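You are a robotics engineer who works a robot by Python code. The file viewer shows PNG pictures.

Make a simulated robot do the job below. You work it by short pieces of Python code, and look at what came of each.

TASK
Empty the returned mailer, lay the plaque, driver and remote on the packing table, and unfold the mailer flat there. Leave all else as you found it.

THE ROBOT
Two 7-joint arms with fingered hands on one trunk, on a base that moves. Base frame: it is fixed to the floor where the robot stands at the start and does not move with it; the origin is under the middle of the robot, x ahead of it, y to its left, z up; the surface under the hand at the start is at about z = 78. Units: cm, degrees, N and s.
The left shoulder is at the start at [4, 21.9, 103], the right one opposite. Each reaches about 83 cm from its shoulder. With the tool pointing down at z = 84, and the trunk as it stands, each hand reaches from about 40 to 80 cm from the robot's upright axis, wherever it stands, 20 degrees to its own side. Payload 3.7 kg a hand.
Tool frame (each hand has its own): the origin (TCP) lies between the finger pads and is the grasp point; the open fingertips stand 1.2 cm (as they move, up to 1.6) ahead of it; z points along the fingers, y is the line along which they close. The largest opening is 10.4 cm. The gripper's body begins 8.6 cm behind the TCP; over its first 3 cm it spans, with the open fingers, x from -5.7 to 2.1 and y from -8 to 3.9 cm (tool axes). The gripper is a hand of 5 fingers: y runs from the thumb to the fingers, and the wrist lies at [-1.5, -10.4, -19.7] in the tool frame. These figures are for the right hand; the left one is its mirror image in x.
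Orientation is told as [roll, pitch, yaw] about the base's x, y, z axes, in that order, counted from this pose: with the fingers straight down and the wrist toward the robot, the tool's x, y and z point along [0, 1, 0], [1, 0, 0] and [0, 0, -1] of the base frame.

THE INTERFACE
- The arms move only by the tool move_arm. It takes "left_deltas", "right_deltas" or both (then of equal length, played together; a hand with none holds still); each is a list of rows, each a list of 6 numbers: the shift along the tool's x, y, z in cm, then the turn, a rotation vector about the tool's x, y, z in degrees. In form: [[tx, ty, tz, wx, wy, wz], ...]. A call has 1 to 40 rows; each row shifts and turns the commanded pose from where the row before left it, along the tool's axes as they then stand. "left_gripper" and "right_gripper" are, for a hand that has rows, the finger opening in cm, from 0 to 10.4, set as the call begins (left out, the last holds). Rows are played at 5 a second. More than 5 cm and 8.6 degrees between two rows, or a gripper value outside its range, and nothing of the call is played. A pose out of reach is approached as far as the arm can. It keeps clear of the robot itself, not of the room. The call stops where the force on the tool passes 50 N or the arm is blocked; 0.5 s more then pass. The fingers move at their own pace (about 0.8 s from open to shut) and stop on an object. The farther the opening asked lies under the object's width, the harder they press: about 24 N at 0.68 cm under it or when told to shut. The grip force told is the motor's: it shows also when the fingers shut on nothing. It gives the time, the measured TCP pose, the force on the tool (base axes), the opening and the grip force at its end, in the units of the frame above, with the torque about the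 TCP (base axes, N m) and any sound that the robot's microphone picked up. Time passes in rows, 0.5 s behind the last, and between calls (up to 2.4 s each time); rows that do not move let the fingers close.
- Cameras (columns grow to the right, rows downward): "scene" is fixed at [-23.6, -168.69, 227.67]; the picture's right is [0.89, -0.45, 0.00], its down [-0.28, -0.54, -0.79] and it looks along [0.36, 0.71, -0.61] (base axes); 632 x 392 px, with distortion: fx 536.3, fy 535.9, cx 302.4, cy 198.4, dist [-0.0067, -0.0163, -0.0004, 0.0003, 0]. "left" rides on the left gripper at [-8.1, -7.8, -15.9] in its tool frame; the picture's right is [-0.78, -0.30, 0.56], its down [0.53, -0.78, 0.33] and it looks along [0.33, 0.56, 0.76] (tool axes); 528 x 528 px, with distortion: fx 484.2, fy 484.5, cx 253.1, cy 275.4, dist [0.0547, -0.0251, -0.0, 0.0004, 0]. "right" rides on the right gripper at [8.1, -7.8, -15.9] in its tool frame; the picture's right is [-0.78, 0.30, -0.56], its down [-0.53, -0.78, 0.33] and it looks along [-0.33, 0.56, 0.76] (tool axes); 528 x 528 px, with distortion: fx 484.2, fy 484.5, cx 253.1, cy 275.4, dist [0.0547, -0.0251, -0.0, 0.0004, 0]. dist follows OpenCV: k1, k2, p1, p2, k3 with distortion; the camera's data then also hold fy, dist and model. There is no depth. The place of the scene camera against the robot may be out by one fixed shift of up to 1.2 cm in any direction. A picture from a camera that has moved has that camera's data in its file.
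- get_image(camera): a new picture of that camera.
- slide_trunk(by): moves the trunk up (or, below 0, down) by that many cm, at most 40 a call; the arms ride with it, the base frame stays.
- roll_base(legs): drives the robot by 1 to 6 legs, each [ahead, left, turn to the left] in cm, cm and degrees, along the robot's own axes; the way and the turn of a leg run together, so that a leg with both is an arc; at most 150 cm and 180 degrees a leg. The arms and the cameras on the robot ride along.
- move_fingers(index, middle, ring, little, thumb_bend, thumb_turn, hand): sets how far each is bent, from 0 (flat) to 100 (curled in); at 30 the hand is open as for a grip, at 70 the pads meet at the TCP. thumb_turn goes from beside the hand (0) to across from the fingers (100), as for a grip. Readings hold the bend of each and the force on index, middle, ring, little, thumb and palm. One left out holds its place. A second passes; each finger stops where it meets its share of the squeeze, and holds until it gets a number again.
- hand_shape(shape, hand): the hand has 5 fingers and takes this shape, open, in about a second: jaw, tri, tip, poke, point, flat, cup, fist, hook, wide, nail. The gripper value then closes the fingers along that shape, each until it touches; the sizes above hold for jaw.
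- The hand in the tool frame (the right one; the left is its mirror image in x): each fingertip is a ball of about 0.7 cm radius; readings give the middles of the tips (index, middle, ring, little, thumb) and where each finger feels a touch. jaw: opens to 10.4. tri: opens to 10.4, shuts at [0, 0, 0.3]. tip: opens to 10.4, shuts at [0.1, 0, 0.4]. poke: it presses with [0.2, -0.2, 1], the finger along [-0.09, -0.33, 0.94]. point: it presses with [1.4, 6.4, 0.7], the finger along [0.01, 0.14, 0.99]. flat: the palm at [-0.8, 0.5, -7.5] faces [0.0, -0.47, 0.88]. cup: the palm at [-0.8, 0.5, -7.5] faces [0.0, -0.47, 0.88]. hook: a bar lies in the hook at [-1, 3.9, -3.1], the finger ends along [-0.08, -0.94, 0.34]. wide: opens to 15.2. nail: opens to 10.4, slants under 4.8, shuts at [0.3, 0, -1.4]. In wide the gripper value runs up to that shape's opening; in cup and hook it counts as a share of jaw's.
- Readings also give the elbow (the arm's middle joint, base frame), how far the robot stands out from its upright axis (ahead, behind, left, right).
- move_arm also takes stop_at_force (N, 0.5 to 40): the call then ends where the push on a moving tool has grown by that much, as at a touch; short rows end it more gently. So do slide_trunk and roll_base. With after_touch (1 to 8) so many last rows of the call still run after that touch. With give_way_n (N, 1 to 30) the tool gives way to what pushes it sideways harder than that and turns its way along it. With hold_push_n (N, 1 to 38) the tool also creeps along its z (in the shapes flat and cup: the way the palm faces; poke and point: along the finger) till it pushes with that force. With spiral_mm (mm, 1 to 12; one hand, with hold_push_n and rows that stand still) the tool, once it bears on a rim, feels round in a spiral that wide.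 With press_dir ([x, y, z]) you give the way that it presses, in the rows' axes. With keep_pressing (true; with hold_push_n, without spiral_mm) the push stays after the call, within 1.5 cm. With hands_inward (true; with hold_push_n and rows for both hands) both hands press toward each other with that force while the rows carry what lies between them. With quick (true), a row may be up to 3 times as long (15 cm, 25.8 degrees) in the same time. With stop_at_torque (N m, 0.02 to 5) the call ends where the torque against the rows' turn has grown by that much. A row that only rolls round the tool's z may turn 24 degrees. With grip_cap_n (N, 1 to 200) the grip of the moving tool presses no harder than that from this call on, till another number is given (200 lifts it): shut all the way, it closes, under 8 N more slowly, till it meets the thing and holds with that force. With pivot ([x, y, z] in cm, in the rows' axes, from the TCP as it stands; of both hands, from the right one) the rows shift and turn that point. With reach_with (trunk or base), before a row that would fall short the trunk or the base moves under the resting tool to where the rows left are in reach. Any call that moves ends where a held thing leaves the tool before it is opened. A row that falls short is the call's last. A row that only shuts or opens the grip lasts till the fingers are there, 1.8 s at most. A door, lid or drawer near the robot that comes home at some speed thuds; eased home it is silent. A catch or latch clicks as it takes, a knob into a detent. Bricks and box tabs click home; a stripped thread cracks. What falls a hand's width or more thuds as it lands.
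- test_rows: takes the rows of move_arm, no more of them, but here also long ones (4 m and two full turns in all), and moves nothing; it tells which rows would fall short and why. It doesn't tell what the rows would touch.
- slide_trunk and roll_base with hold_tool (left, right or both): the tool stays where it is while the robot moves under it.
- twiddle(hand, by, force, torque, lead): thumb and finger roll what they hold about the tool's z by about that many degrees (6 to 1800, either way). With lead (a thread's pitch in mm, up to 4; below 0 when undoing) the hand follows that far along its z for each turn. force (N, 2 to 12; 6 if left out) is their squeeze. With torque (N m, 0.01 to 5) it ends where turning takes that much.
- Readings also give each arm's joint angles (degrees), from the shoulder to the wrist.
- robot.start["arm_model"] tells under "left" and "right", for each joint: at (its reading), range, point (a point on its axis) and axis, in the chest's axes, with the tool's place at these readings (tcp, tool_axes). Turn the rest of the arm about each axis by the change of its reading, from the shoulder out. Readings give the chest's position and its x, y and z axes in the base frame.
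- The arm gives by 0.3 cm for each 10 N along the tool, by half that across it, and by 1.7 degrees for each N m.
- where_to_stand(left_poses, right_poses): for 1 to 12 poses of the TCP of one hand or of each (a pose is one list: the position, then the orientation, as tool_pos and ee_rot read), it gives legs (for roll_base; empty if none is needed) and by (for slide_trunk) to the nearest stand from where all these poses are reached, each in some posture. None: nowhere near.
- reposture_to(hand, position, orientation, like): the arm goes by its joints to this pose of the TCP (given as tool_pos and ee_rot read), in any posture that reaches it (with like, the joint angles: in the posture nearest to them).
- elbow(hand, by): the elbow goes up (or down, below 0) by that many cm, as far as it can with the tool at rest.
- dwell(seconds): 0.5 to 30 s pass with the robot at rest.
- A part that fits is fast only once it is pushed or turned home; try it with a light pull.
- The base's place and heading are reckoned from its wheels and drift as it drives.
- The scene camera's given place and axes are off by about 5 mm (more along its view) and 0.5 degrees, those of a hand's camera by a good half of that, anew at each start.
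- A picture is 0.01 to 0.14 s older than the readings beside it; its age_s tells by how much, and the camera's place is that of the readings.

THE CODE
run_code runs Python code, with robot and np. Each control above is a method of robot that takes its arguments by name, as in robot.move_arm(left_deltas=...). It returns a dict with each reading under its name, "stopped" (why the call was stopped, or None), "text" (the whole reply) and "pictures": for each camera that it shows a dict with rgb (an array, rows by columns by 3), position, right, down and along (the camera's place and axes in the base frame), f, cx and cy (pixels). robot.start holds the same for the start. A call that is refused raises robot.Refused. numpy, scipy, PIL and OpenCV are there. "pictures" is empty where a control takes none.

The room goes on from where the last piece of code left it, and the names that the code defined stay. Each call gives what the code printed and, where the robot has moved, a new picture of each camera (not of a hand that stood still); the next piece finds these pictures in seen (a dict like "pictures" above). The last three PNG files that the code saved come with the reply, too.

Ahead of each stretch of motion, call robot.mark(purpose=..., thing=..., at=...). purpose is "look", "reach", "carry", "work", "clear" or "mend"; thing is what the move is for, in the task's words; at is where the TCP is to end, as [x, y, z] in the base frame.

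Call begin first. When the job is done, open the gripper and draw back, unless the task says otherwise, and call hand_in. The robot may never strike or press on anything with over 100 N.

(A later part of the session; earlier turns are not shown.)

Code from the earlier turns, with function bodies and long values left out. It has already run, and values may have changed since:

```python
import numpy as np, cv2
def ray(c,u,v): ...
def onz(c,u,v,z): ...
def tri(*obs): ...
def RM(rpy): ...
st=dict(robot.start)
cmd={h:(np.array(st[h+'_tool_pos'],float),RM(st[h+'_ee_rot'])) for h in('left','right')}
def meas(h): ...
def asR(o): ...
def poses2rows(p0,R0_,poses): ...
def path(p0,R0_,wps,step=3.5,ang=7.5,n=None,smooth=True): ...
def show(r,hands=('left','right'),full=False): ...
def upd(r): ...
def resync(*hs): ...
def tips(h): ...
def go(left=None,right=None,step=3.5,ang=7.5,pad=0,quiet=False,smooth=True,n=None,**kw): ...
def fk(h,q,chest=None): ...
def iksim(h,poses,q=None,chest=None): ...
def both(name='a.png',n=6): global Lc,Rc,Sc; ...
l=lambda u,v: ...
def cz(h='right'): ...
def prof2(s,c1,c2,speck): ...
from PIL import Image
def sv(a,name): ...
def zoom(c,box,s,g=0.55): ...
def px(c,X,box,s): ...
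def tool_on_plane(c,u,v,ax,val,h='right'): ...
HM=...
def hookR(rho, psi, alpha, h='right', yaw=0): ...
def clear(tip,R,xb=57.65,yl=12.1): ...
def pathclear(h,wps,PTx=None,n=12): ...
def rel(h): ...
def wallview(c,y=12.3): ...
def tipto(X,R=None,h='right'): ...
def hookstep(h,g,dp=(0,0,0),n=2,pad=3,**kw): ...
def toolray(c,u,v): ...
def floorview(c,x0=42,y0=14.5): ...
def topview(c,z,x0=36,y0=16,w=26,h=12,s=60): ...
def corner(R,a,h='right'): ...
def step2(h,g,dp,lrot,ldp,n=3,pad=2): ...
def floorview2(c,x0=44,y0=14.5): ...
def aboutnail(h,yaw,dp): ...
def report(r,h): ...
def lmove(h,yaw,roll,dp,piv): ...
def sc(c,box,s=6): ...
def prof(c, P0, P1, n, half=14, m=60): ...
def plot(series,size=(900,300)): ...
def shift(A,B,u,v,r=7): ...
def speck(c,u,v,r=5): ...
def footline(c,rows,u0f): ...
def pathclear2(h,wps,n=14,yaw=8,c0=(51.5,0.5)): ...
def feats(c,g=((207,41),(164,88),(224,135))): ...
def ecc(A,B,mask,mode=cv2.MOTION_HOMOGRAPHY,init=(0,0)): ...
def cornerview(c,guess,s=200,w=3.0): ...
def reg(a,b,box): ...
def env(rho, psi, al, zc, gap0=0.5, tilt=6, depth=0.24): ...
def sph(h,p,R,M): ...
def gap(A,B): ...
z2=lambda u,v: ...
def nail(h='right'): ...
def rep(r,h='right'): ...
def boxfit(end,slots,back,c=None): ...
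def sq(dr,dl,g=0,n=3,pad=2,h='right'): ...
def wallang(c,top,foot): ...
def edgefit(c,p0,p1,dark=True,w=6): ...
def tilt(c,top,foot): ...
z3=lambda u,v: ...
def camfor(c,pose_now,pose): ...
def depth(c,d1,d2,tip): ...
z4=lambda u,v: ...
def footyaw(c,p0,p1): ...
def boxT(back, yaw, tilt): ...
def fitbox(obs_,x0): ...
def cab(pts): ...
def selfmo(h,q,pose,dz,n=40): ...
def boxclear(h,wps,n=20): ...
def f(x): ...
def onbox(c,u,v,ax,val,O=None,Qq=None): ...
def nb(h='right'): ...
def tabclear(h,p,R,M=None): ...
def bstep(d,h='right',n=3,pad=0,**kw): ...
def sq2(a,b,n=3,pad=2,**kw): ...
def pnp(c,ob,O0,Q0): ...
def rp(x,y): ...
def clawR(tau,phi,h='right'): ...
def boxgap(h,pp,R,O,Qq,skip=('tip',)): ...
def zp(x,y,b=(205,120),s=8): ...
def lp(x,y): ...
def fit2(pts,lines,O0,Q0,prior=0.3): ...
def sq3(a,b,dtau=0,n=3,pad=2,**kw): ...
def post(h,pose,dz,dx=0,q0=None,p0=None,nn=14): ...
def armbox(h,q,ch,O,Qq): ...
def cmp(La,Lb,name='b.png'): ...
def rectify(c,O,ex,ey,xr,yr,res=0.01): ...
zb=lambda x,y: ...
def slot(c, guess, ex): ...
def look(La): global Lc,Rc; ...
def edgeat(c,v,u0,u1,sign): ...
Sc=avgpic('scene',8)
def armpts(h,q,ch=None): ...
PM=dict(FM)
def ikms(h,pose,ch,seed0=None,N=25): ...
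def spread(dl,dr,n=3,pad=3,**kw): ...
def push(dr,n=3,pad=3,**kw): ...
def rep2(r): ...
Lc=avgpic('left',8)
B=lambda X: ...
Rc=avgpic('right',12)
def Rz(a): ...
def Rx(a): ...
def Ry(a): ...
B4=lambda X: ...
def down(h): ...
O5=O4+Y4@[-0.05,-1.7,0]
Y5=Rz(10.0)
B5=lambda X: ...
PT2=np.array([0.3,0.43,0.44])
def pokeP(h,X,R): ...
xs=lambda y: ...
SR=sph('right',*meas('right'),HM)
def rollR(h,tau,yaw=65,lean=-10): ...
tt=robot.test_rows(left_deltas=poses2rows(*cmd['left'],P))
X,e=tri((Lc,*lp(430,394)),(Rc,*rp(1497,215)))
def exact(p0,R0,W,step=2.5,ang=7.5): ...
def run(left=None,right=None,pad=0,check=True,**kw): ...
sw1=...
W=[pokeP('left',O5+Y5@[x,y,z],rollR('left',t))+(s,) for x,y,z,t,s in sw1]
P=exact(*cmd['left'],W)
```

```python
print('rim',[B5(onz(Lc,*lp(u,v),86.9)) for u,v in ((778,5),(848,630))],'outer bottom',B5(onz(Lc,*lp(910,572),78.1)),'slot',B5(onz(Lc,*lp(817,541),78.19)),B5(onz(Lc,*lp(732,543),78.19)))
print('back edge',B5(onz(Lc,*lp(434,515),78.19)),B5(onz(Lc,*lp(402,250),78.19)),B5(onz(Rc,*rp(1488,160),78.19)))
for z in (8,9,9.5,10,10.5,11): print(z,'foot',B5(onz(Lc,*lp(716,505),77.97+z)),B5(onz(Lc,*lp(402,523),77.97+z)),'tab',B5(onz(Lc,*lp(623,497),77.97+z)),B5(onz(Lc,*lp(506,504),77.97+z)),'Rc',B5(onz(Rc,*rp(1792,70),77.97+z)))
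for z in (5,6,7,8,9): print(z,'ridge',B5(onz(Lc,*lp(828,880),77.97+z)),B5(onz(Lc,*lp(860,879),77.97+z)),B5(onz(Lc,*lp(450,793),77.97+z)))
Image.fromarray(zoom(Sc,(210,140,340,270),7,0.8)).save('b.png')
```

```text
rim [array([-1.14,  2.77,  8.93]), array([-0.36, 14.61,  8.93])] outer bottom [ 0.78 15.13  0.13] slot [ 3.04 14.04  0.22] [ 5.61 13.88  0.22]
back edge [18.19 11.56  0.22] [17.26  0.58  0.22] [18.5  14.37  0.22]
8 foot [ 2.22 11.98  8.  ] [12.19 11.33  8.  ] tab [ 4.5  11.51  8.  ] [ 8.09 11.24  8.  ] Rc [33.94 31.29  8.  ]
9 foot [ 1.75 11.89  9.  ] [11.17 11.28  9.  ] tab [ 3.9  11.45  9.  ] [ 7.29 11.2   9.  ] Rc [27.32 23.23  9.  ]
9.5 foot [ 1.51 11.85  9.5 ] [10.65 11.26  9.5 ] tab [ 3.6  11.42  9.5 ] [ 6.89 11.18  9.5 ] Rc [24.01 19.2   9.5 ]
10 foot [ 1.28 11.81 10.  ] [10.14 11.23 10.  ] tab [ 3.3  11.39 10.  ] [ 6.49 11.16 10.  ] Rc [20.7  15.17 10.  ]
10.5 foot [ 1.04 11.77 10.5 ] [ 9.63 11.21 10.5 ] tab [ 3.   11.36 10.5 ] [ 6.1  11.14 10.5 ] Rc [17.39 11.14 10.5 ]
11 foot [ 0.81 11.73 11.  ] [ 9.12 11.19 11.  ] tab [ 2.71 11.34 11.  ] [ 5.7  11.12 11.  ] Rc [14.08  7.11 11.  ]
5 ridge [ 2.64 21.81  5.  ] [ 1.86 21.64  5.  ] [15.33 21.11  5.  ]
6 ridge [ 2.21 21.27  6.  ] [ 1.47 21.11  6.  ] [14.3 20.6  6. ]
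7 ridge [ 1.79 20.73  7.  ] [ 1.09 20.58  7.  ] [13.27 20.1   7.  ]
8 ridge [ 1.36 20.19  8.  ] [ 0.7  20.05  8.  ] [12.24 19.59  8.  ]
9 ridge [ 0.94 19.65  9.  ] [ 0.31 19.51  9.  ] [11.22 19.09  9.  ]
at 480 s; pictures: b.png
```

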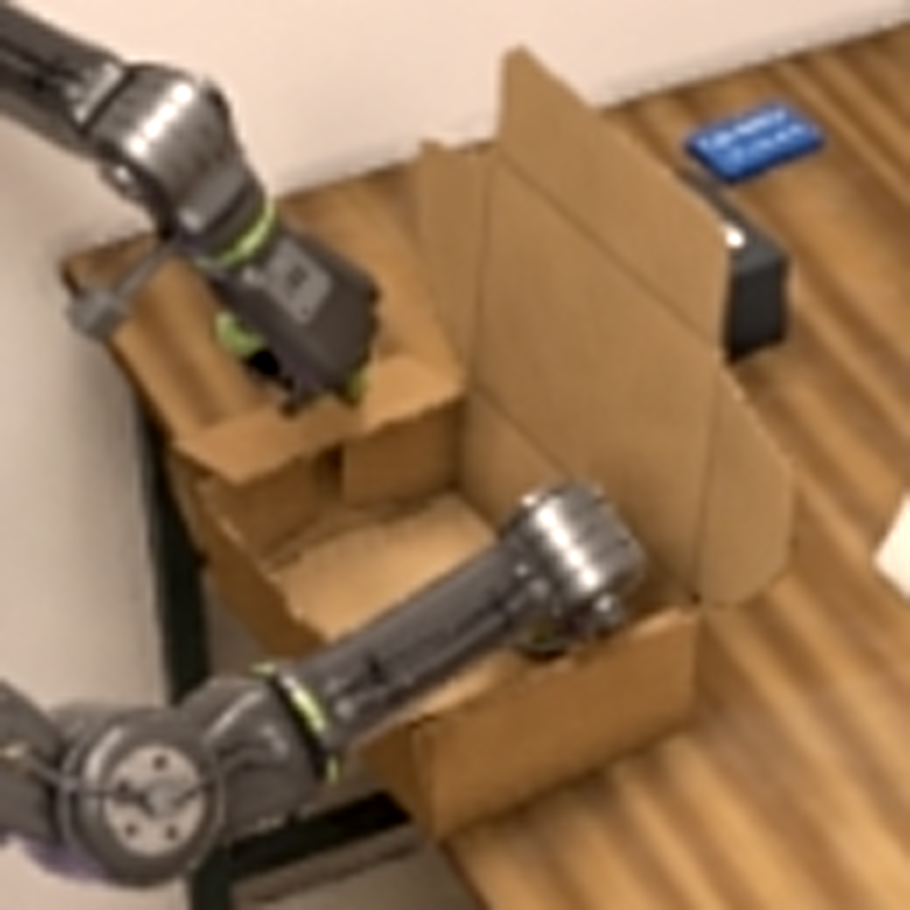

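```python
O6=O5+Y5@[-0.1,1.5,0];Y6=Rz(6.3);B6=lambda X:(Y6.T@(np.array(X)-O6)).round(2)
def onb(c,u,v,O,Q,ax,val):
    o,d=ray(c,u,v);o=Q.T@(o-O);d=Q.T@d;return (o+d*(val-o[ax])/d[ax]).round(2)
print(O6,'gap',onb(Sc,210+332/7,140+452/7,O6,Y6,1,13),onb(Sc,210+205/7,140+490/7,O6,Y6,1,13),onb(Sc,210+465/7,140+405/7,O6,Y6,1,13))
def rollR(h,tau,yaw=65,lean=-10,Q=None):
    s=1 if h=='left' else -1
    return (Y6 if Q is None else Q)@Ry(lean)@Rx(s*tau)@RM([0,0,-s*yaw])
r=robot.move_arm(right_deltas=[[0]*6]*3,hold_push_n=12,press_dir=down('right'),keep_pressing=True);upd(r);resync('right');print(r['right_force'],r['stopped'])
sw=[(7.8,9.5,12.0,20,4),(8.7,8.0,11,15,3),(8.8,8.0,8.7,12,3),(8.8,11,8.6,12,3),(8.8,16.5,8.6,12,2.8),(8.8,20,7.3,14,2.5),(8.8,23,7.1,14,3)]
W=[pokeP('left',O6+Y6@[x,y,z],rollR('left',t))+(s,) for x,y,z,t,s in sw]
P=exact(*cmd['left'],W);SR=sph('right',*meas('right'),HM);print(len(P),min(gap(sph('left',*p,PM),SR)[0] for p in P))
robot.mark(purpose='work',thing='left side wall of the mailer, to unfold it',at=W[-1][0].round(1).tolist())
r=run(left=P);rel('left')
both('a.png')
```

```text
[ 33.13 -13.06  77.97] gap [ 9.24 13.    7.32] [ 0.55 13.    8.16] [18.72 13.    6.95]
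[-2.1, 0.2, 10.7] None
11 (6.6, 'iP', 'mcp')
t 484.2 stopped stopped in row 11 (left hand): the arm was blocked (forearm on something outside); the commanded pose is now the measured one
left pos [39.18, 5.72, 85.72] rot [14.7, 7.9, -57.8] F [0.0, 1.3, -0.5] T [-0.01, 0.01, 0.0] open 0.02 grip 0.0 ff [0.3, 0.1, 0.1, 0.0, 0.0, 0.1]
   q [70.5, 39.7, -82.8, 95.0, 61.8, -56.1, -3.8] elbow [13.61, 33.18, 109.2]
right pos [48.15, -17.71, 79.21] rot [-19.9, -2.9, 87.3] F [-0.8, 2.4, 12.7] T [0.82, 0.12, 0.04] open 9.61 grip 0.1 ff [11.7, 0.0, 0.0, 0.0, 0.1, 0.1]
   q [49.2, 12.3, -31.2, 50.5, 66.7, -65.2, -86.7] elbow [13.27, -35.07, 98.52]
    left_touch: [[0.16, -0.73, 0.16], -, -, -, -] | right_touch: [[1.78, 6.62, 0.55], -, -, -, -] | left joints allow a turn about the tool's z of: [150.0, -180.0] | the left forearm leant on something, up to 55 N | hardest press of base, trunk or arm so far: 51 N | stops so far: 3, the hardest at 52 N | stopped in row 11 (left hand): the arm was blocked (forearm on something outside); the commanded pose is now the measured one
at 484 s; hardest press of base, trunk or arm so far: 51 N; pictures: scene, left, a.png
```

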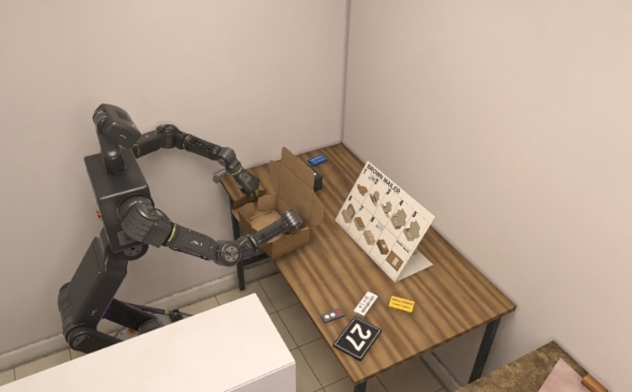

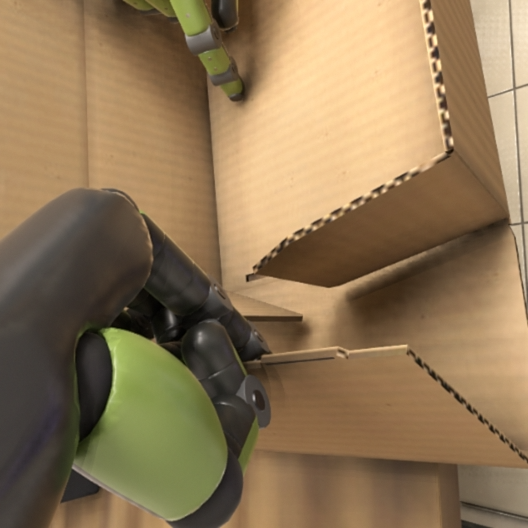

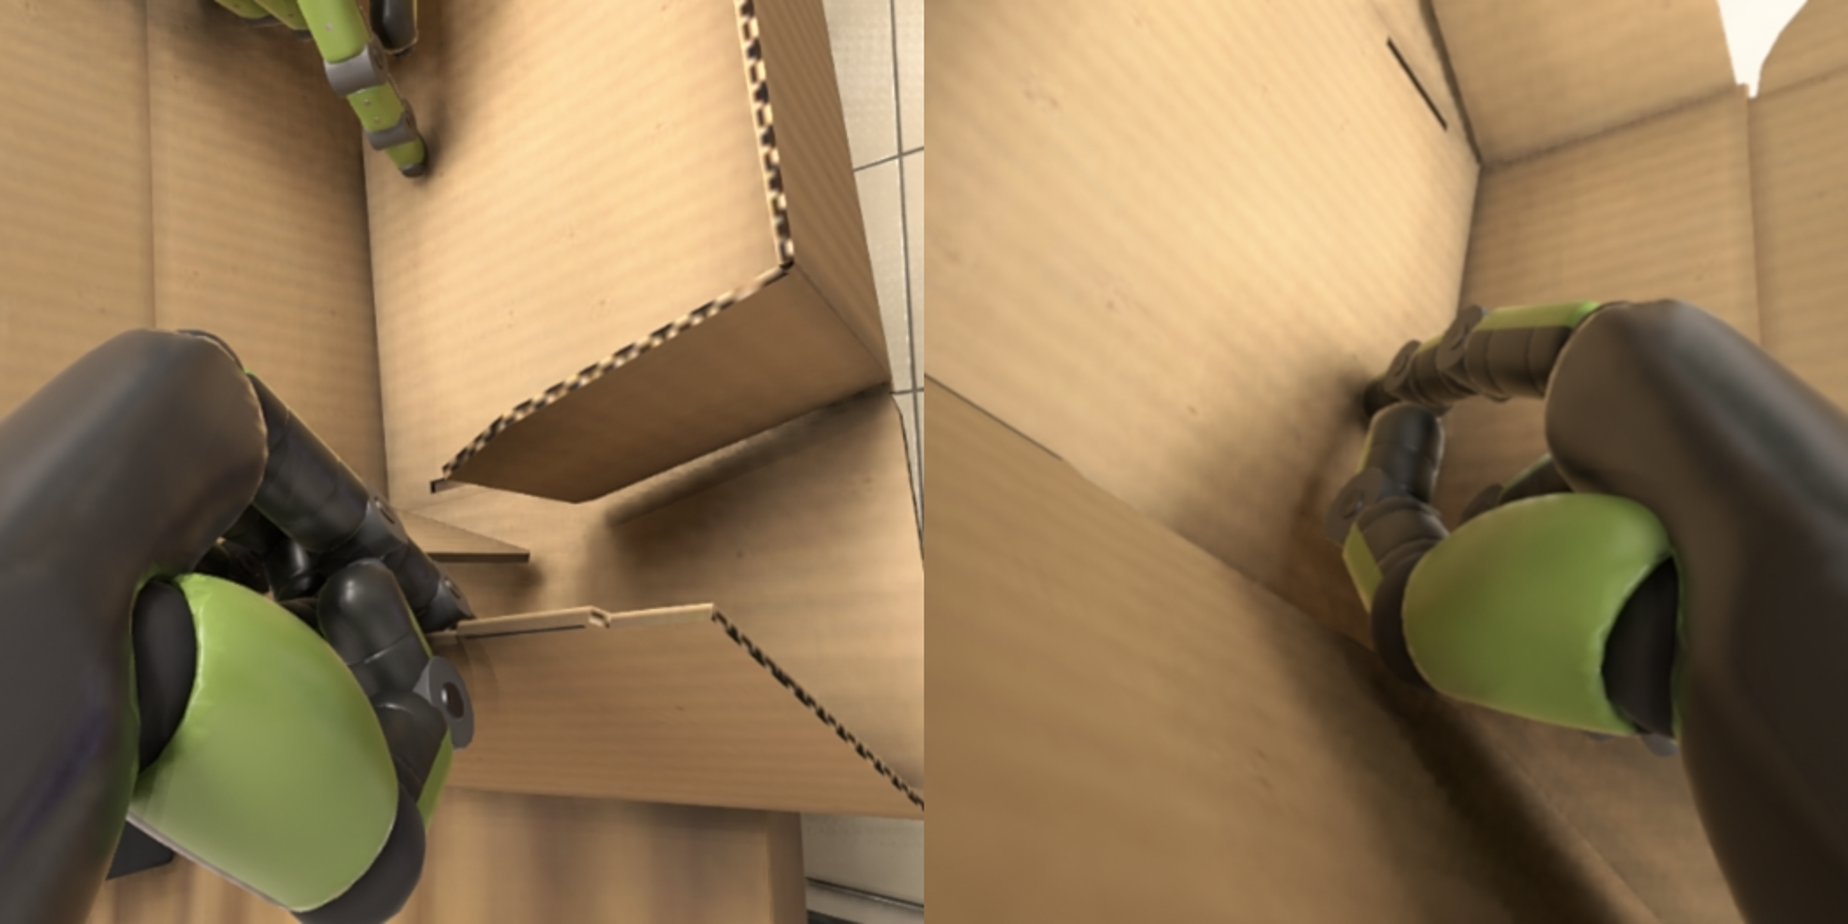

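```python
def armpts(h,q,ch=None):
    pts=fk(h,q,ch)[2];return np.vstack([np.linspace(pts[1],pts[3],6),np.linspace(pts[3],pts[5],6)])
def swivel(h,dz,q=None,pose=None,ch=None):
    q=np.array(st[h+'_joint angles'] if q is None else q,float);pose=pose or fk(h,q,ch)[:2];z0=fk(h,q,ch)[2][3][2]
    for i in range(400):
        t,Rt,pts,axs=fk(h,q,ch)
        if (pts[3][2]-z0-dz)*np.sign(dz)>=0: break
        J=np.vstack([np.cross(axs,t-pts).T/30,axs.T]);v=np.linalg.svd(J)[2][-1]
        if (fk(h,q+v,ch)[2][3][2]-pts[3][2])*dz<0: v=-v
        q=iksim(h,[pose],q+v,ch)[-1][0]
    return q
for dz in (-8,-14,-18,-22):
    q=swivel('left',dz);print(dz,q.round(),fk('left',q)[2][3].round(1),fk('left',q)[2][5].round(1))
print(fk('left',st['left_joint angles'])[2][[1,3,5]].round(1),B6(tips('left')[0]))
print('foot',[B6(onz(Lc,*lp(713,606),77.97+z)) for z in (8.5,9,9.5,10)],'ridge',[B6(onz(Lc,*lp(920,815),77.97+z)) for z in (0.3,1,2)],B6(onz(Lc,*lp(450,788),78.6)),'corner',B6(onz(Lc,*lp(892,388),78.1)))
print('ears',B6(onz(Lc,*lp(790,265),86.8)),B6(onz(Lc,*lp(443,472),87.5)),B6(onz(Lc,*lp(578,502),79.5)),B6(onz(Lc,*lp(528,556),79.5)))
for yw_end,dz in ((30,-14),(20,-16),(10,-16)):
    q=swivel('left',dz)
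    sw=[(8.8,23,7.1,12,50,3),(8.8,26,6.2,10,35,3),(8.8,28.4,4,8,yw_end+5,3),(8.8,30,1.3,8,yw_end,3)]
    W=[pokeP('left',O6+Y6@[x,y,z],rollR('left',t,yw))+(s,) for x,y,z,t,yw,s in sw]
    P=exact(*cmd['left'],W);o=iksim('left',P,q)
    print(yw_end,dz,len(P),max(x[2] for x in o).round(4),[x[1].round().tolist() for x in o[::2]],o[-1][1].round(),o[-1][0].round())
    print('   ',{k:B6(v[0]).round(1).tolist() for k,v in sph('left',*P[-1],PM).items() if k in('lP','lD','cam','wrist','tI','mP')})
```

```text
-8 [ 51.  33. -54.  95.  51. -72. -15.] [ 11.2  30.6 101.1] [ 31.7  10.3 106.6]
-14 [ 38.  22. -32.  95.  39. -84. -28.] [ 9.1 25.2 95.1] [ 31.7  10.3 106.6]
-18 [ 30.  -3.  -4.  95.  15. -97. -52.] [ 6.8 12.8 91.2] [ 31.7  10.3 106.6]
-22 [ 30.  -3.  -4.  95.  15. -97. -52.] [ 6.8 12.8 91.2] [ 31.7  10.3 106.6]
[[-10.9  14.7 117.5]
 [ 13.5  33.2 109.1]
 [ 31.7  10.3 106.6]] [ 7.74 18.01  7.48]
foot [array([ 1.32, 18.02,  8.5 ]), array([ 1.08, 18.03,  9.  ]), array([ 0.83, 18.04,  9.5 ]), array([ 0.59, 18.05, 10.  ])] ridge [array([ 1.25, 22.83,  0.3 ]), array([ 1.04, 22.68,  1.  ]), array([ 0.74, 22.48,  2.  ])] [15.37 22.92  0.63] corner [ 0.16 13.16  0.13]
ears [-0.93 12.86  8.83] [ 6.24 14.8   9.53] [ 8.39 14.54  1.53] [10.41 15.85  1.53]
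30 -14 10 0.0 [[8.0, 26.0, 95.0], [6.0, 28.0, 94.0], [4.0, 28.0, 93.0], [2.0, 29.0, 92.0], [0.0, 30.0, 92.0]] [-1. 29. 91.] [ 17.  29. -16. 101.  25. -65.  -6.]
    {'mP': [10.6, 29.9, 4.9], 'lP': [11.9, 32.6, 7.5], 'lD': [9.7, 33.4, 7.1], 'tI': [5.2, 29.6, 4.8], 'wrist': [-3.2, 34.1, 20.4], 'cam': [-4.8, 25.1, 15.0]}
20 -16 10 0.0 [[7.0, 23.0, 93.0], [5.0, 24.0, 92.0], [3.0, 24.0, 91.0], [1.0, 24.0, 89.0], [-1.0, 23.0, 88.0]] [-2. 23. 88.] [ 13.  16.  -6. 102.  11. -69.  -7.]
    {'mP': [10.5, 30.3, 5.0], 'lP': [11.2, 33.3, 7.5], 'lD': [9.0, 33.6, 7.0], 'tI': [5.2, 29.1, 4.7], 'wrist': [-4.2, 32.5, 20.0], 'cam': [-4.1, 23.3, 14.8]}
10 -16 11 0.0 [[7.0, 23.0, 93.0], [5.0, 24.0, 92.0], [3.0, 24.0, 91.0], [1.0, 23.0, 89.0], [-1.0, 21.0, 88.0], [-2.0, 21.0, 88.0]] [-2. 21. 88.] [ 12.  12.  -6. 104.   2. -69.   3.]
    {'mP': [10.3, 30.7, 5.0], 'lP': [10.5, 33.8, 7.4], 'lD': [8.2, 33.8, 6.9], 'tI': [5.4, 28.6, 4.6], 'wrist': [-5.0, 30.8, 19.6], 'cam': [-3.2, 21.5, 14.7]}
at 484 s; hardest press of base, trunk or arm so far: 51 N; pictures: none, as the robot has not moved
```

```python
robot.mark(purpose='mend',thing='left elbow, away from the room wall',at=cmd['left'][0].round(1).tolist())
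r=robot.elbow(hand='left',by=-15);upd(r);resync('left');show(r,('left',))
def armcheck(h,P):
    o=iksim(h,P);A=[armpts(h,x[0]) for x in o]
    wall=39.5-max(a[:,1].max() for a in A);cb=min(cab(fk(h,x[0])[2]) for x in o)
    tab=min(np.linalg.norm(np.maximum([35,-89,0]-a,0)+np.maximum(a-[105,39,78],0),axis=1).min() for a in A)
    return round(wall,1),round(cb,1),round(tab,1),round(max(x[2] for x in o),3)
_run=run
def run(left=None,right=None,**kw):
    for h,P in (('left',left),('right',right)):
        if P:
            c=armcheck(h,P);print(h,'wall/cabinet/table clearance of arm axis, err',c)
            if c[0]<10 or c[1]<8 or c[2]<7: print('NOT RUN: arm too near');return None
    return _run(left=left,right=right,**kw)
sw=[(8.8,20.5,7.2,12,57,3),(8.8,23,7.1,12,48,3),(8.8,26,6.3,10,36,3),(8.8,28.3,4.2,8,26,3),(8.8,29.6,1.5,8,20,3)]
W=[pokeP('left',O6+Y6@[x,y,z],rollR('left',t,yw))+(s,) for x,y,z,t,yw,s in sw]
P=exact(*cmd['left'],W)
robot.mark(purpose='work',thing='left side wall of the mailer, to unfold it',at=W[-1][0].round(1).tolist())
if not r['stopped']: r=run(left=P);rel('left')
both('a.png')
```

```text
t 486.0 stopped None
left pos [39.05, 5.5, 85.66] rot [14.7, 7.9, -57.9] F [0.6, 0.0, 0.7] T [0.02, -0.01, 0.0] open 0.02 grip 0.1 ff [0.5, 0.1, 0.0, 0.1, 0.0, 0.0]
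   q [37.2, 19.7, -29.5, 95.1, 37.4, -85.3, -29.3] elbow [8.82, 24.24, 94.22]
    left_touch: [[-0.1, -0.03, -1.68], -, -, -, -] | right_touch: [[1.91, 6.81, 0.44], -, -, -, -] | hardest press of base, trunk or arm so far: 51 N | stops so far: 3, the hardest at 52 N
left wall/cabinet/table clearance of arm axis, err (np.float64(12.2), 67.8, np.float64(22.4), np.float64(0.0))
t 488.3 stopped None
left pos [38.23, 17.78, 79.66] rot [11.0, -6.7, -13.2] F [-0.5, -0.4, 1.0] T [-0.01, 0.03, -0.01] open 0.02 grip 0.1 ff [0.4, 0.0, 0.1, 0.0, 0.0, 0.1]
   q [13.9, 22.0, -12.2, 103.2, 12.9, -67.9, 1.5] elbow [-1.78, 25.94, 89.37]
right pos [48.3, -17.95, 79.03] rot [-19.8, -2.9, 87.0] F [0.2, 1.7, 12.1] T [0.81, 0.14, 0.0] open 0.02 grip 0.0 ff [11.9, 0.1, 0.1, 0.0, 0.1, 0.1]
   q [49.3, 12.2, -31.1, 50.0, 66.7, -65.0, -87.0] elbow [13.51, -35.06, 98.29]
    left_touch: [[-0.49, 0.35, 1.04], -, -, -, -] | right_touch: [[1.81, 6.83, 0.55], -, -, -, -] | left joints allow a turn about the tool's z of: [190.0, -70.0] | hardest press of base, trunk or arm so far: 51 N | stops so far: 3, the hardest at 52 N
  finger 0 F 0.4 at [38.63 17.4  78.59] rel tool [-0.3   0.26  0.71] rel base [ 0.3  -0.23 -0.72] |r| 0.81
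at 488 s; hardest press of base, trunk or arm so far: 51 N; pictures: scene, right, left, a.png
```

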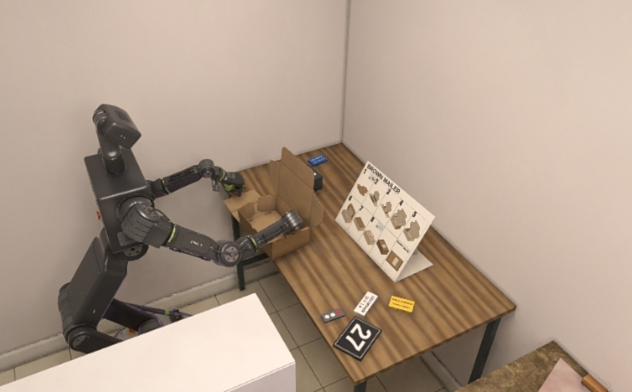

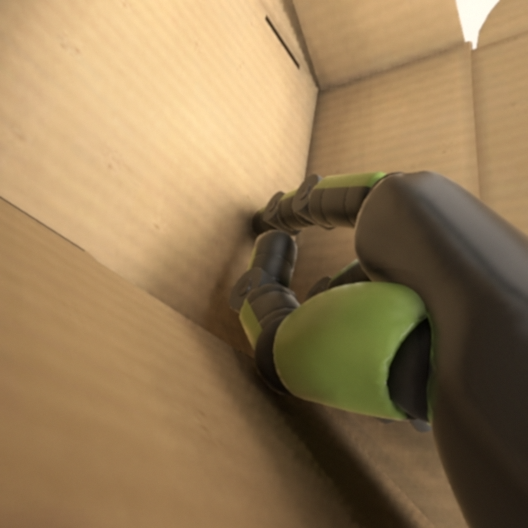

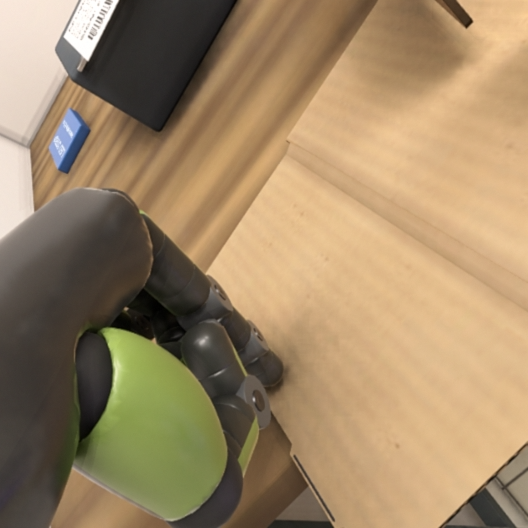

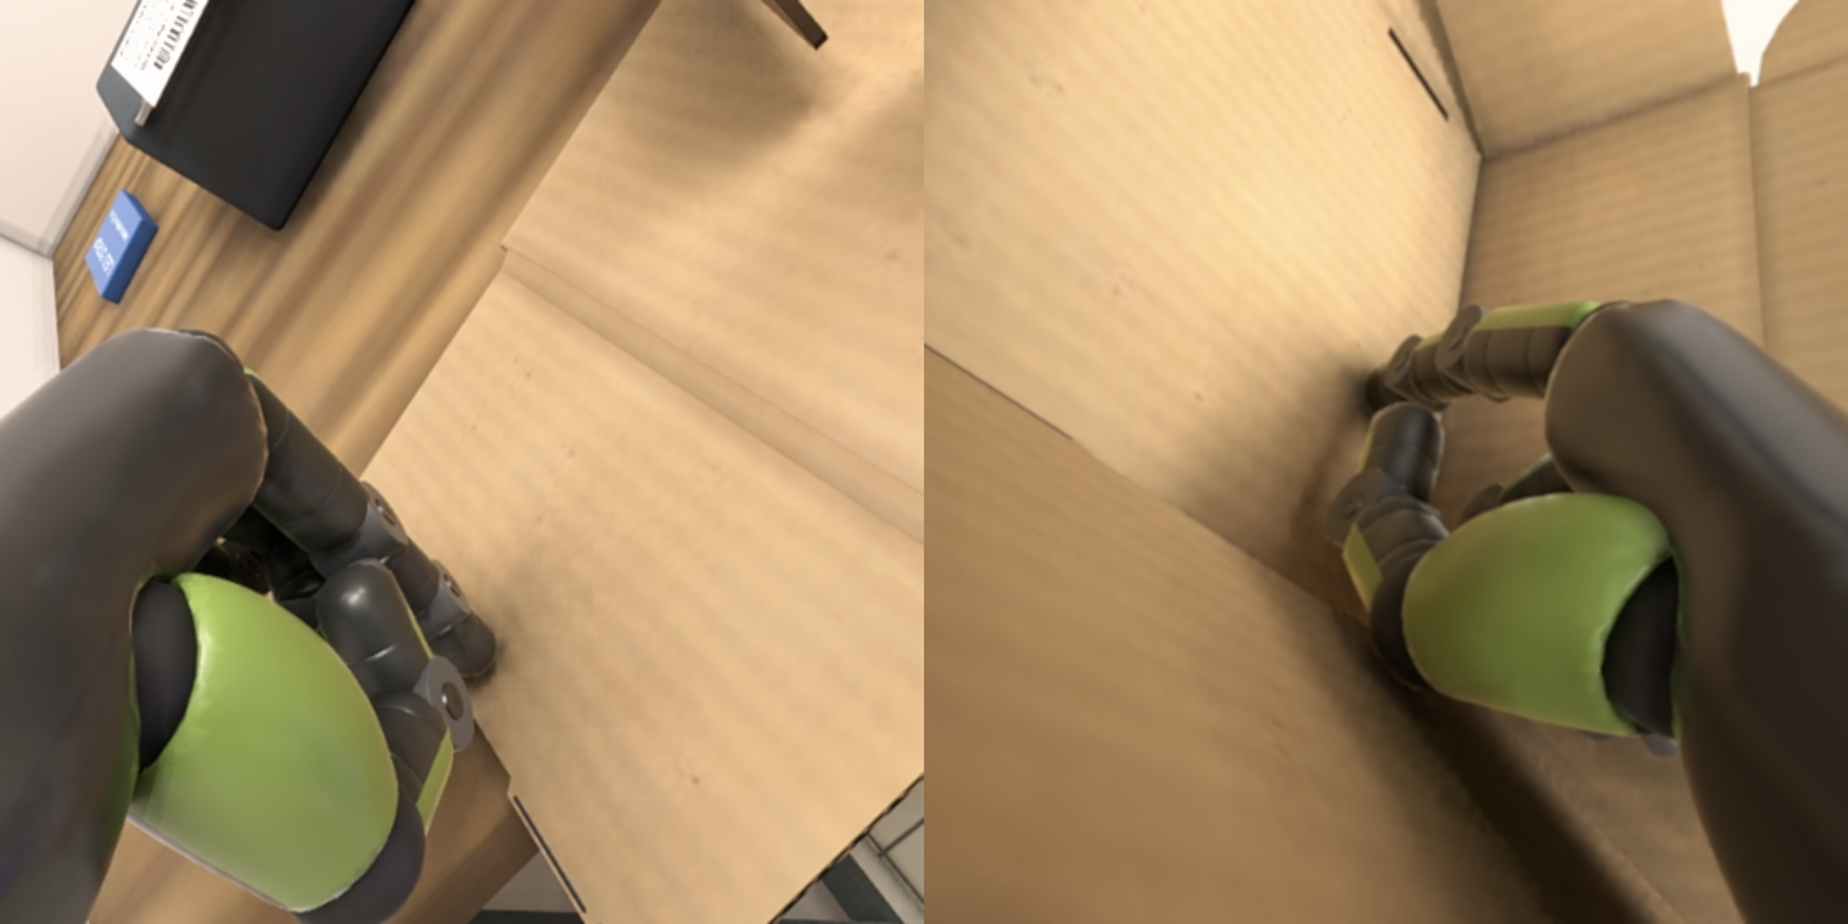

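```python
Image.fromarray(zoom(Lc,(240,90,380,210),9,0.9)).save('b.png')
f=lambda u,v,z=0.22:B6(onz(Lc,*lp(u,v),77.97+z))
print('outer back edge',f(660,3),f(503,246),'inner back edge',f(503,268),f(363,472))
print('crease1',f(510,249),f(922,492),'crease2',f(505,272),f(922,543))
print('foot',f(478,722,0.6),f(510,775,0.6),'tab',f(508,797,0.6),f(580,918,0.6),'front edge',f(922,778,0.5),f(772,922,0.6))
print('printer',onz(Lc,*lp(280,230),77.97),onz(Lc,*lp(415,2),77.97),onz(Lc,*lp(128,142),77.97),'table edge',onz(Lc,*lp(540,848),77.97),onz(Lc,*lp(462,920),77.97))
```

```text
outer back edge [17.71 14.64  0.22] [17.74 22.17  0.22] inner back edge [17.12 22.7   0.22] [17.46 30.31  0.22]
crease1 [17.35 22.14  0.22] [ 3.27 22.    0.22] crease2 [16.92 22.76  0.22] [ 2.72 22.68  0.22]
foot [ 7.47 31.39  0.6 ] [ 5.92 31.41  0.6 ] tab [ 5.63 31.74  0.6 ] [ 2.81 31.76  0.6 ] front edge [ 0.35 25.51  0.5 ] [ 0.48 28.78  0.6 ]
printer [63.95 17.27 77.97] [64.54  6.34 77.97] [98.37 24.85 77.97] table edge [34.26 19.34 77.97] [34.35 22.02 77.97]
at 488 s; hardest press of base, trunk or arm so far: 51 N; pictures: b.png
```

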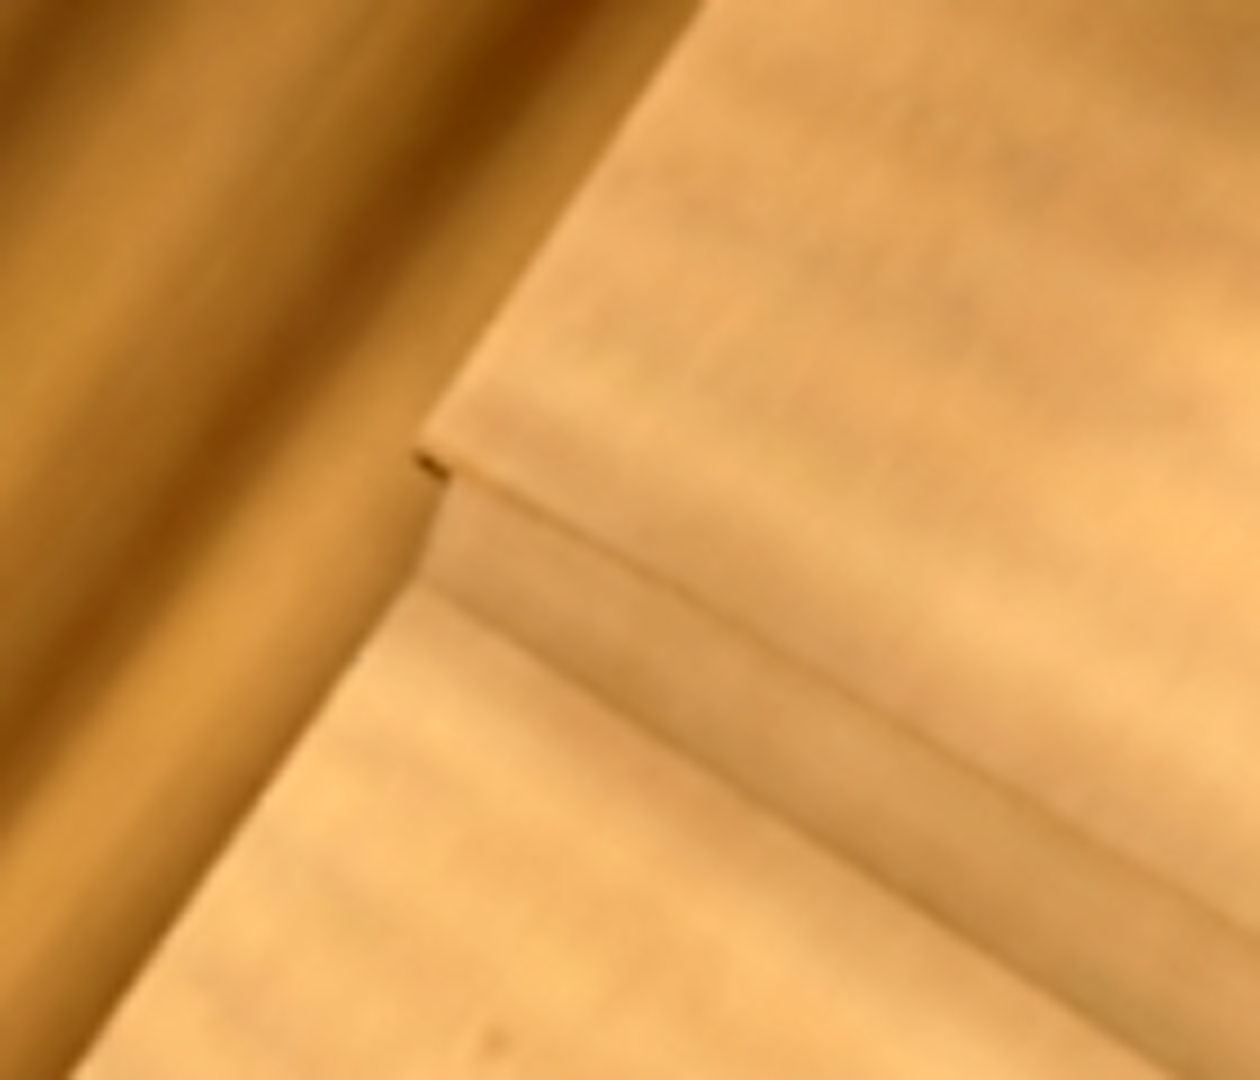

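```python
def rdist(X,A,U,V):
    A,U,V=map(lambda a:np.array(a,float),(A,U,V));d=X-A
    s=np.clip(d@U/(U@U),0,1);t=np.clip(d@V/(V@V),0,1);return np.linalg.norm(d-s*U-t*V)
def clr(h,pose,M,parts,O,Q,skip=()):
    S=sph(h,*pose,M)
    return min((round(float(rdist(Q.T@(c-O),*pp)-r_-0.11),1),k,nm) for k,(c,r_) in S.items() if k not in skip for nm,pp in parts.items())
parts={'front':((0.1,-13,0),(0,26,0),(-1.1,0,9)),'back':((17.6,-13,0),(0,26,0),(1.2,0,9)),'lid':((18.8,-20,9),(0,40,0),(0.5,0,25)),
 'earLF':((0.1,13,0.3),(8.3,1.8,1.1),(-1.1,0,8.6)),'earLB':((17.6,13,0.3),(-7.4,2.9,1.1),(1.1,0,8.6))}
print(B6(tips('right')[0]))
swR=[(5.8,5.0,7,25),(5.8,4.6,2.4,27),(5.8,8.2,1.8,39),(5.9,6.7,5.2,40),(6,6.4,7.5,39)]
PRs=[pokeP('right',O6+Y6@[x,-y,z],rollR('right',t)) for x,y,z,t in swR]
for x,y,tau,yw,ln in ((12,7,0,45,-10),(12,7.5,-5,40,-10),(12.5,7,0,55,-10),(11,8,-5,30,-10),(12,8.5,0,35,-5)):
    pL=pokeP('left',O6+Y6@[x,y,1.0],rollR('left',tau,yw,ln))
    q=iksim('left',[pL]*5)[-1]
    print((x,y,tau,yw,ln),clr('left',pL,PM,parts,O6,Y6),gap(sph('left',*pL,PM),sph('right',*meas('right'),HM))[0],min(gap(sph('left',*pL,PM),sph('right',*p,PM))[0] for p in PRs),q[0].round(),q[1].round())
```

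```text
[14.29 -0.06  0.88]
(12, 7, 0, 45, -10) (1.6, 'lP', 'back') (3.9, 'iP', 'pip') (3.3, 'mcp', 'rM') [ 33.   4. -28.  78.  21. -61. -14.] [ 8. 16. 92.]
(12, 7.5, -5, 40, -10) (0.7, 'tC', 'earLF') (4.9, 'iP', 'pip') (4.1, 'cam', 'cam') [ 30.   5. -26.  80.  23. -58. -10.] [ 7. 17. 91.]
(12.5, 7, 0, 55, -10) (0.8, 'lP', 'back') (3.7, 'iP', 'pip') (3.2, 'mcp', 'rM') [ 38.   8. -32.  73.  33. -60. -24.] [10. 18. 93.]
(11, 8, -5, 30, -10) (0.6, 'tC', 'earLF') (5.7, 'iP', 'pip') (2.6, 'cam', 'cam') [ 26.   4. -26.  85.  12. -59.   3.] [ 5. 16. 90.]
(12, 8.5, 0, 35, -5) (1.2, 'tC', 'earLF') (5.5, 'iP', 'dip') (3.6, 'cam', 'cam') [ 33.   3. -26.  79.  16. -66.  -3.] [ 8. 15. 92.]
at 488 s; hardest press of base, trunk or arm so far: 51 N; pictures: none, as the robot has not moved
```

```python
sw=[(9,26,6,6,24,-10,4.5),(9.8,21,10.8,3,30,-10,4.5),(10.6,15,12,0,38,-10,4.5),(11.3,10,11.5,0,43,-10,4.5),(11.8,7.3,8.5,0,45,-10,4),(12,7,1.5,0,45,-10,3.5)]
W=[pokeP('left',O6+Y6@[x,y,z],rollR('left',t,yw,ln))+(s,) for x,y,z,t,yw,ln,s in sw]
P=exact(*cmd['left'],W);print(len(P),min(clr('left',p,PM,parts,O6,Y6) for p in P),min(gap(sph('left',*p,PM),sph('right',*meas('right'),HM))[0] for p in P))
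robot.mark(purpose='reach',thing='floor of the mailer, to hold it down',at=W[-1][0].round(1).tolist())
r=run(left=P)
if r and not r['stopped']:
    r=robot.move_arm(left_deltas=[[0]*6]*4,hold_push_n=10,press_dir=down('left'),keep_pressing=True);upd(r);resync('left');show(r);print(B6(tips('left')[0]))
both('a.png')
```

```text
13 (1.5, 'tip', 'earLB') (3.9, 'iP', 'pip')
left wall/cabinet/table clearance of arm axis, err (np.float64(13.7), 59.1, np.float64(20.0), np.float64(0.0))
t 491.4 stopped None
left pos [44.08, -4.02, 79.96] rot [7.0, -7.0, -39.1] F [0.0, -0.4, 0.0] T [0.01, 0.03, 0.0] open 0.02 grip 0.1 ff [0.0, 0.0, 0.1, 0.0, 0.1, 0.0]
   q [37.1, 11.0, -38.1, 79.4, 26.5, -59.1, -4.6] elbow [9.71, 19.08, 93.61]
right pos [48.29, -17.98, 79.01] rot [-19.8, -2.9, 87.1] F [-1.2, 0.9, 12.6] T [0.81, 0.15, 0.01] open 0.02 grip 0.0 ff [11.9, 0.0, 0.0, 0.0, 0.0, 0.0]
   q [49.2, 12.3, -31.2, 50.4, 66.7, -65.2, -86.8] elbow [13.8, -35.15, 98.51]
    right_touch: [[1.83, 6.74, 0.45], -, -, -, -] | left joints allow a turn about the tool's z of: [80.0, -70.0] | hardest press of base, trunk or arm so far: 51 N | stops so far: 3, the hardest at 52 N
t 492.7 stopped None
left pos [44.26, -4.23, 79.28] rot [7.0, -7.5, -39.1] F [0.0, 1.3, 10.7] T [-0.06, -0.03, -0.03] open 0.02 grip 0.1 ff [10.0, 0.0, 0.1, 0.1, 0.0, 0.1]
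   q [36.8, 10.7, -38.2, 78.2, 26.3, -57.2, -5.0] elbow [9.4, 18.94, 92.98]
right pos [48.26, -17.92, 79.01] rot [-19.9, -2.9, 87.0] F [0.5, 1.4, 11.9] T [0.79, 0.13, -0.12] open 9.62 grip 0.0 ff [11.8, 0.1, 0.0, 0.0, 0.0, 0.0]
   q [49.2, 12.2, -31.2, 50.2, 66.5, -64.9, -86.8] elbow [13.47, -35.09, 98.32]
    left_touch: [[-0.54, 0.18, 0.97], -, -, -, -] | right_touch: [[1.86, 6.83, 0.5], -, -, -, -] | left joints allow a turn about the tool's z of: [70.0, -60.0] | hardest press of base, trunk or arm so far: 51 N | stops so far: 3, the hardest at 52 N
[11.72  7.45  1.02]
at 493 s; hardest press of base, trunk or arm so far: 51 N; pictures: scene, right, left, a.png
```

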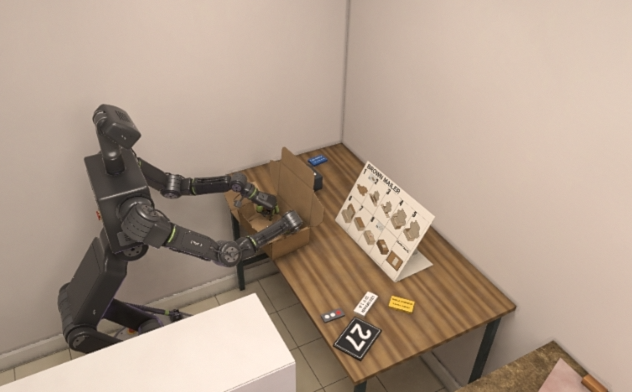

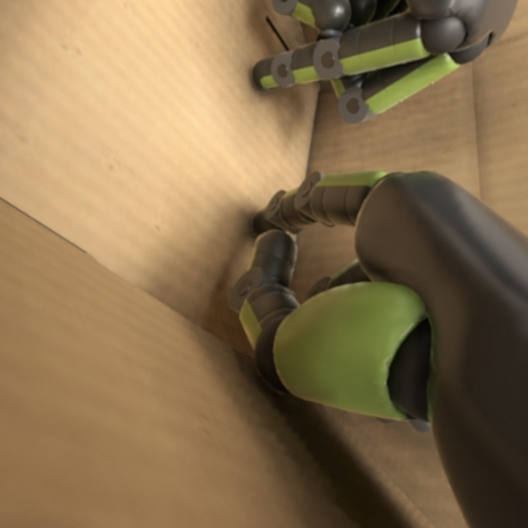

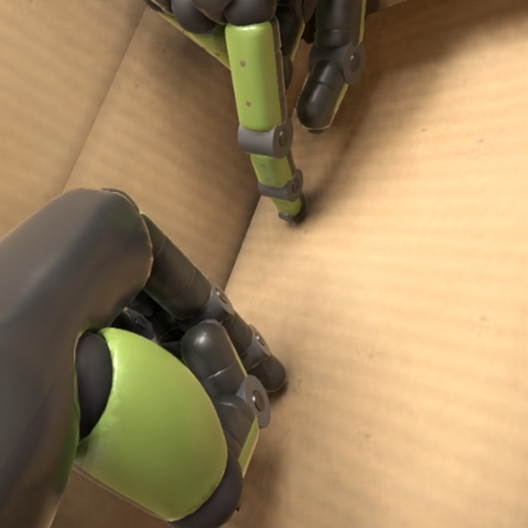

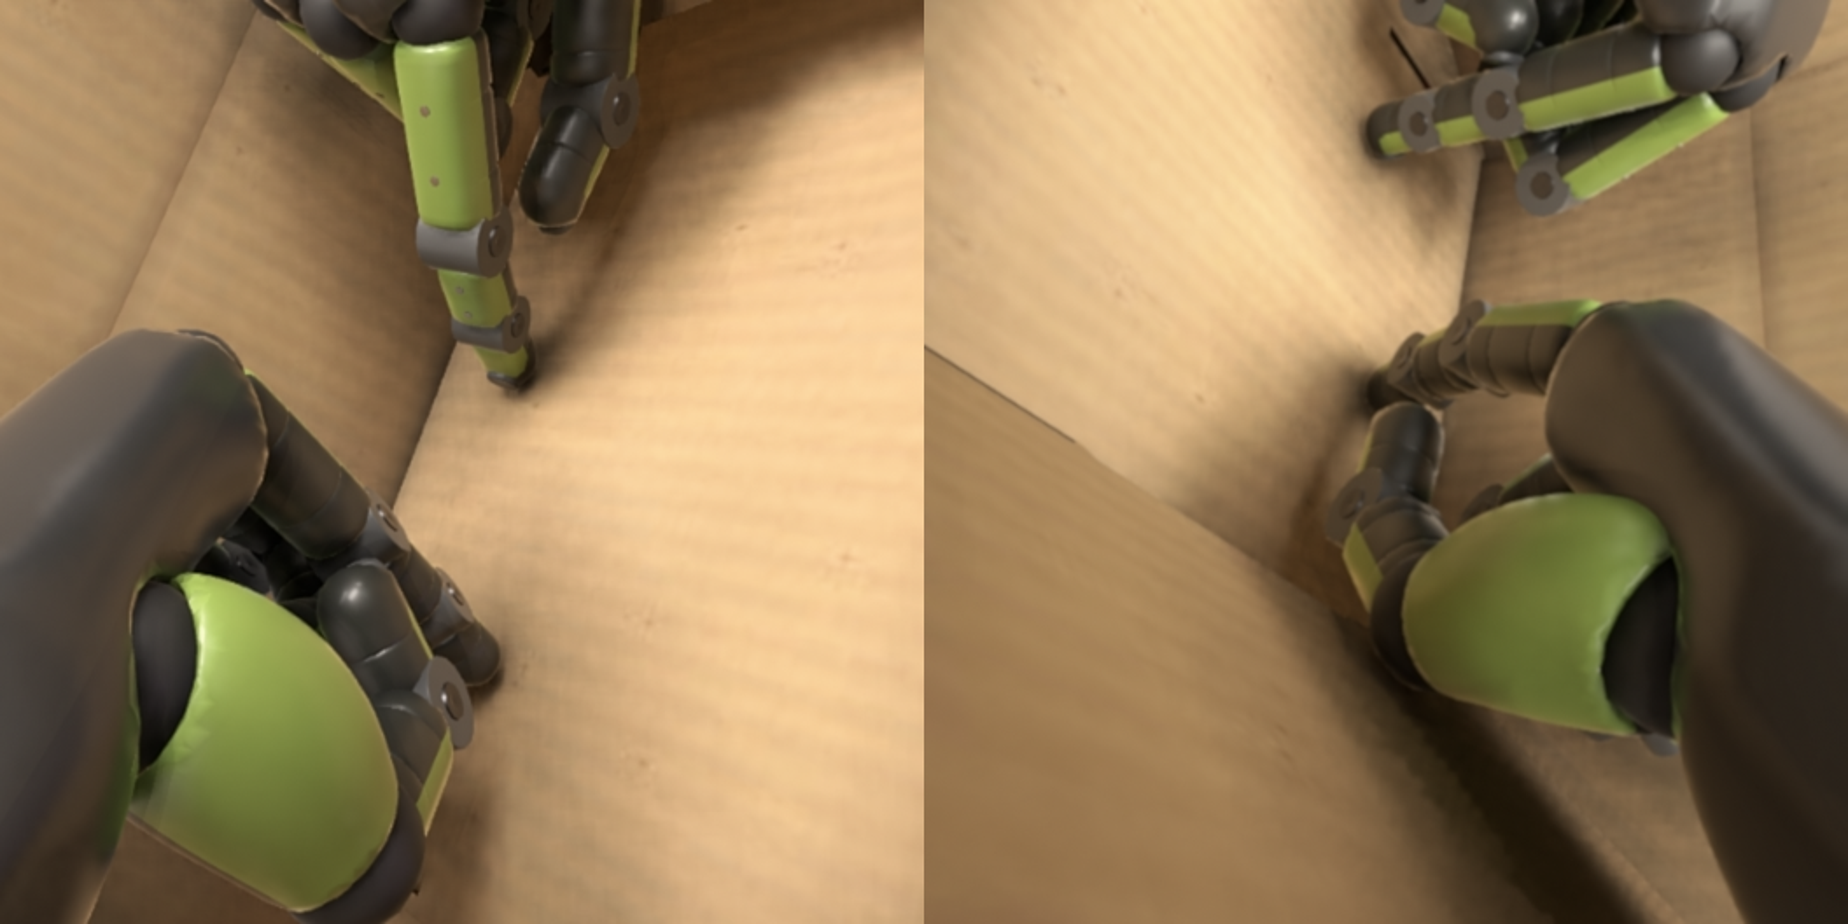

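```python
SL=sph('left',*meas('left'),PM)
W=[(cmd['right'][0]+Y6@[-1.2,0,3.5],None,3.8),(O6+Y6@[7.3,-5.2,9.5],rollR('right',17,68,-12),3.5)]
P=exact(*cmd['right'],W)
partsR=dict(parts);partsR['panelR']=((0.5,-13.3,9.7),(16.7,0,0),(0,6.9,-6.3))
print(len(P),min(gap(SL,sph('right',*p,HM))[0] for p in P),[clr('right',p,HM,partsR,O6,Y6) for p in P],clr('right',P[-1],PM,partsR,O6,Y6))
robot.mark(purpose='reach',thing='right inner side panel of the mailer',at=pokeP('right',O6+Y6@[5.8,-8.2,1.8],rollR('right',39))[0].round(1).tolist())
r=run(right=P)
if r and not r['stopped']:
    r=robot.hand_shape(shape='poke',hand='right');upd(r);show(r);print(r['right_fingertips'])
both('a.png')
```

```text
4 (2.5, 'mcp', 'dip') [(0.8, 'tM', 'panelR'), (2.9, 'tM', 'panelR'), (4.8, 'lP', 'lid'), (5.5, 'tI', 'front')] (4.3, 'tip', 'panelR')
right wall/cabinet/table clearance of arm axis, err (np.float64(61.7), 16.1, np.float64(22.7), np.float64(0.001))
t 494.7 stopped None
left pos [44.21, -4.2, 79.3] rot [7.0, -7.3, -39.1] F [-4.4, 2.2, 11.4] T [-0.01, 0.04, -0.05] open 0.02 grip 0.0 ff [11.3, 0.0, 0.0, 0.0, 0.1, 0.1]
   q [36.8, 10.8, -38.2, 78.4, 26.4, -57.5, -5.0] elbow [9.35, 19.36, 93.36]
right pos [40.75, -17.41, 86.23] rot [-18.6, 11.9, 70.1] F [-0.8, -0.2, 0.3] T [-0.07, -0.02, 0.01] open 0.03 grip 0.1 ff [0.1, 0.1, 0.1, 0.1, 0.0, 0.0]
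   q [46.0, 17.8, -39.3, 87.2, 42.5, -82.8, -39.1] elbow [11.69, -37.79, 97.23]
    left_touch: [[-0.56, 0.21, 1.13], -, -, -, -] | right joints allow a turn about the tool's z of: [120.0, -90.0] | hardest press of base, trunk or arm so far: 51 N | stops so far: 3, the hardest at 52 N
t 496.3 stopped None
left pos [44.21, -4.34, 79.33] rot [7.0, -7.4, -39.1] F [-1.3, 1.9, 11.1] T [-0.06, -0.01, -0.05] open 0.02 grip 0.0 ff [10.0, 0.1, 0.0, 0.0, 0.0, 0.0]
   q [36.7, 10.8, -38.2, 78.6, 26.4, -57.6, -4.9] elbow [9.35, 19.36, 93.36]
right pos [40.74, -17.46, 86.21] rot [-18.6, 11.9, 70.1] F [0.4, 0.6, -0.3] T [-0.03, 0.0, -0.03] open 0.03 grip 0.1 ff [0.0, 0.0, 0.0, 0.0, 0.0, 0.0]
   q [45.9, 17.9, -39.2, 87.3, 42.5, -82.8, -39.0] elbow [11.71, -38.1, 97.14]
    left_touch: [[-0.32, 0.64, 1.19], -, -, -, -] | hardest press of base, trunk or arm so far: 51 N | stops so far: 3, the hardest at 52 N
[[0.22, 0.44, 0.39], [-0.9, -0.4, -4.45], [-2.52, -0.69, -4.99], [-3.81, -0.84, -5.65], [1.15, -0.05, -3.8]]
at 497 s; hardest press of base, trunk or arm so far: 51 N; pictures: scene, right, a.png
```

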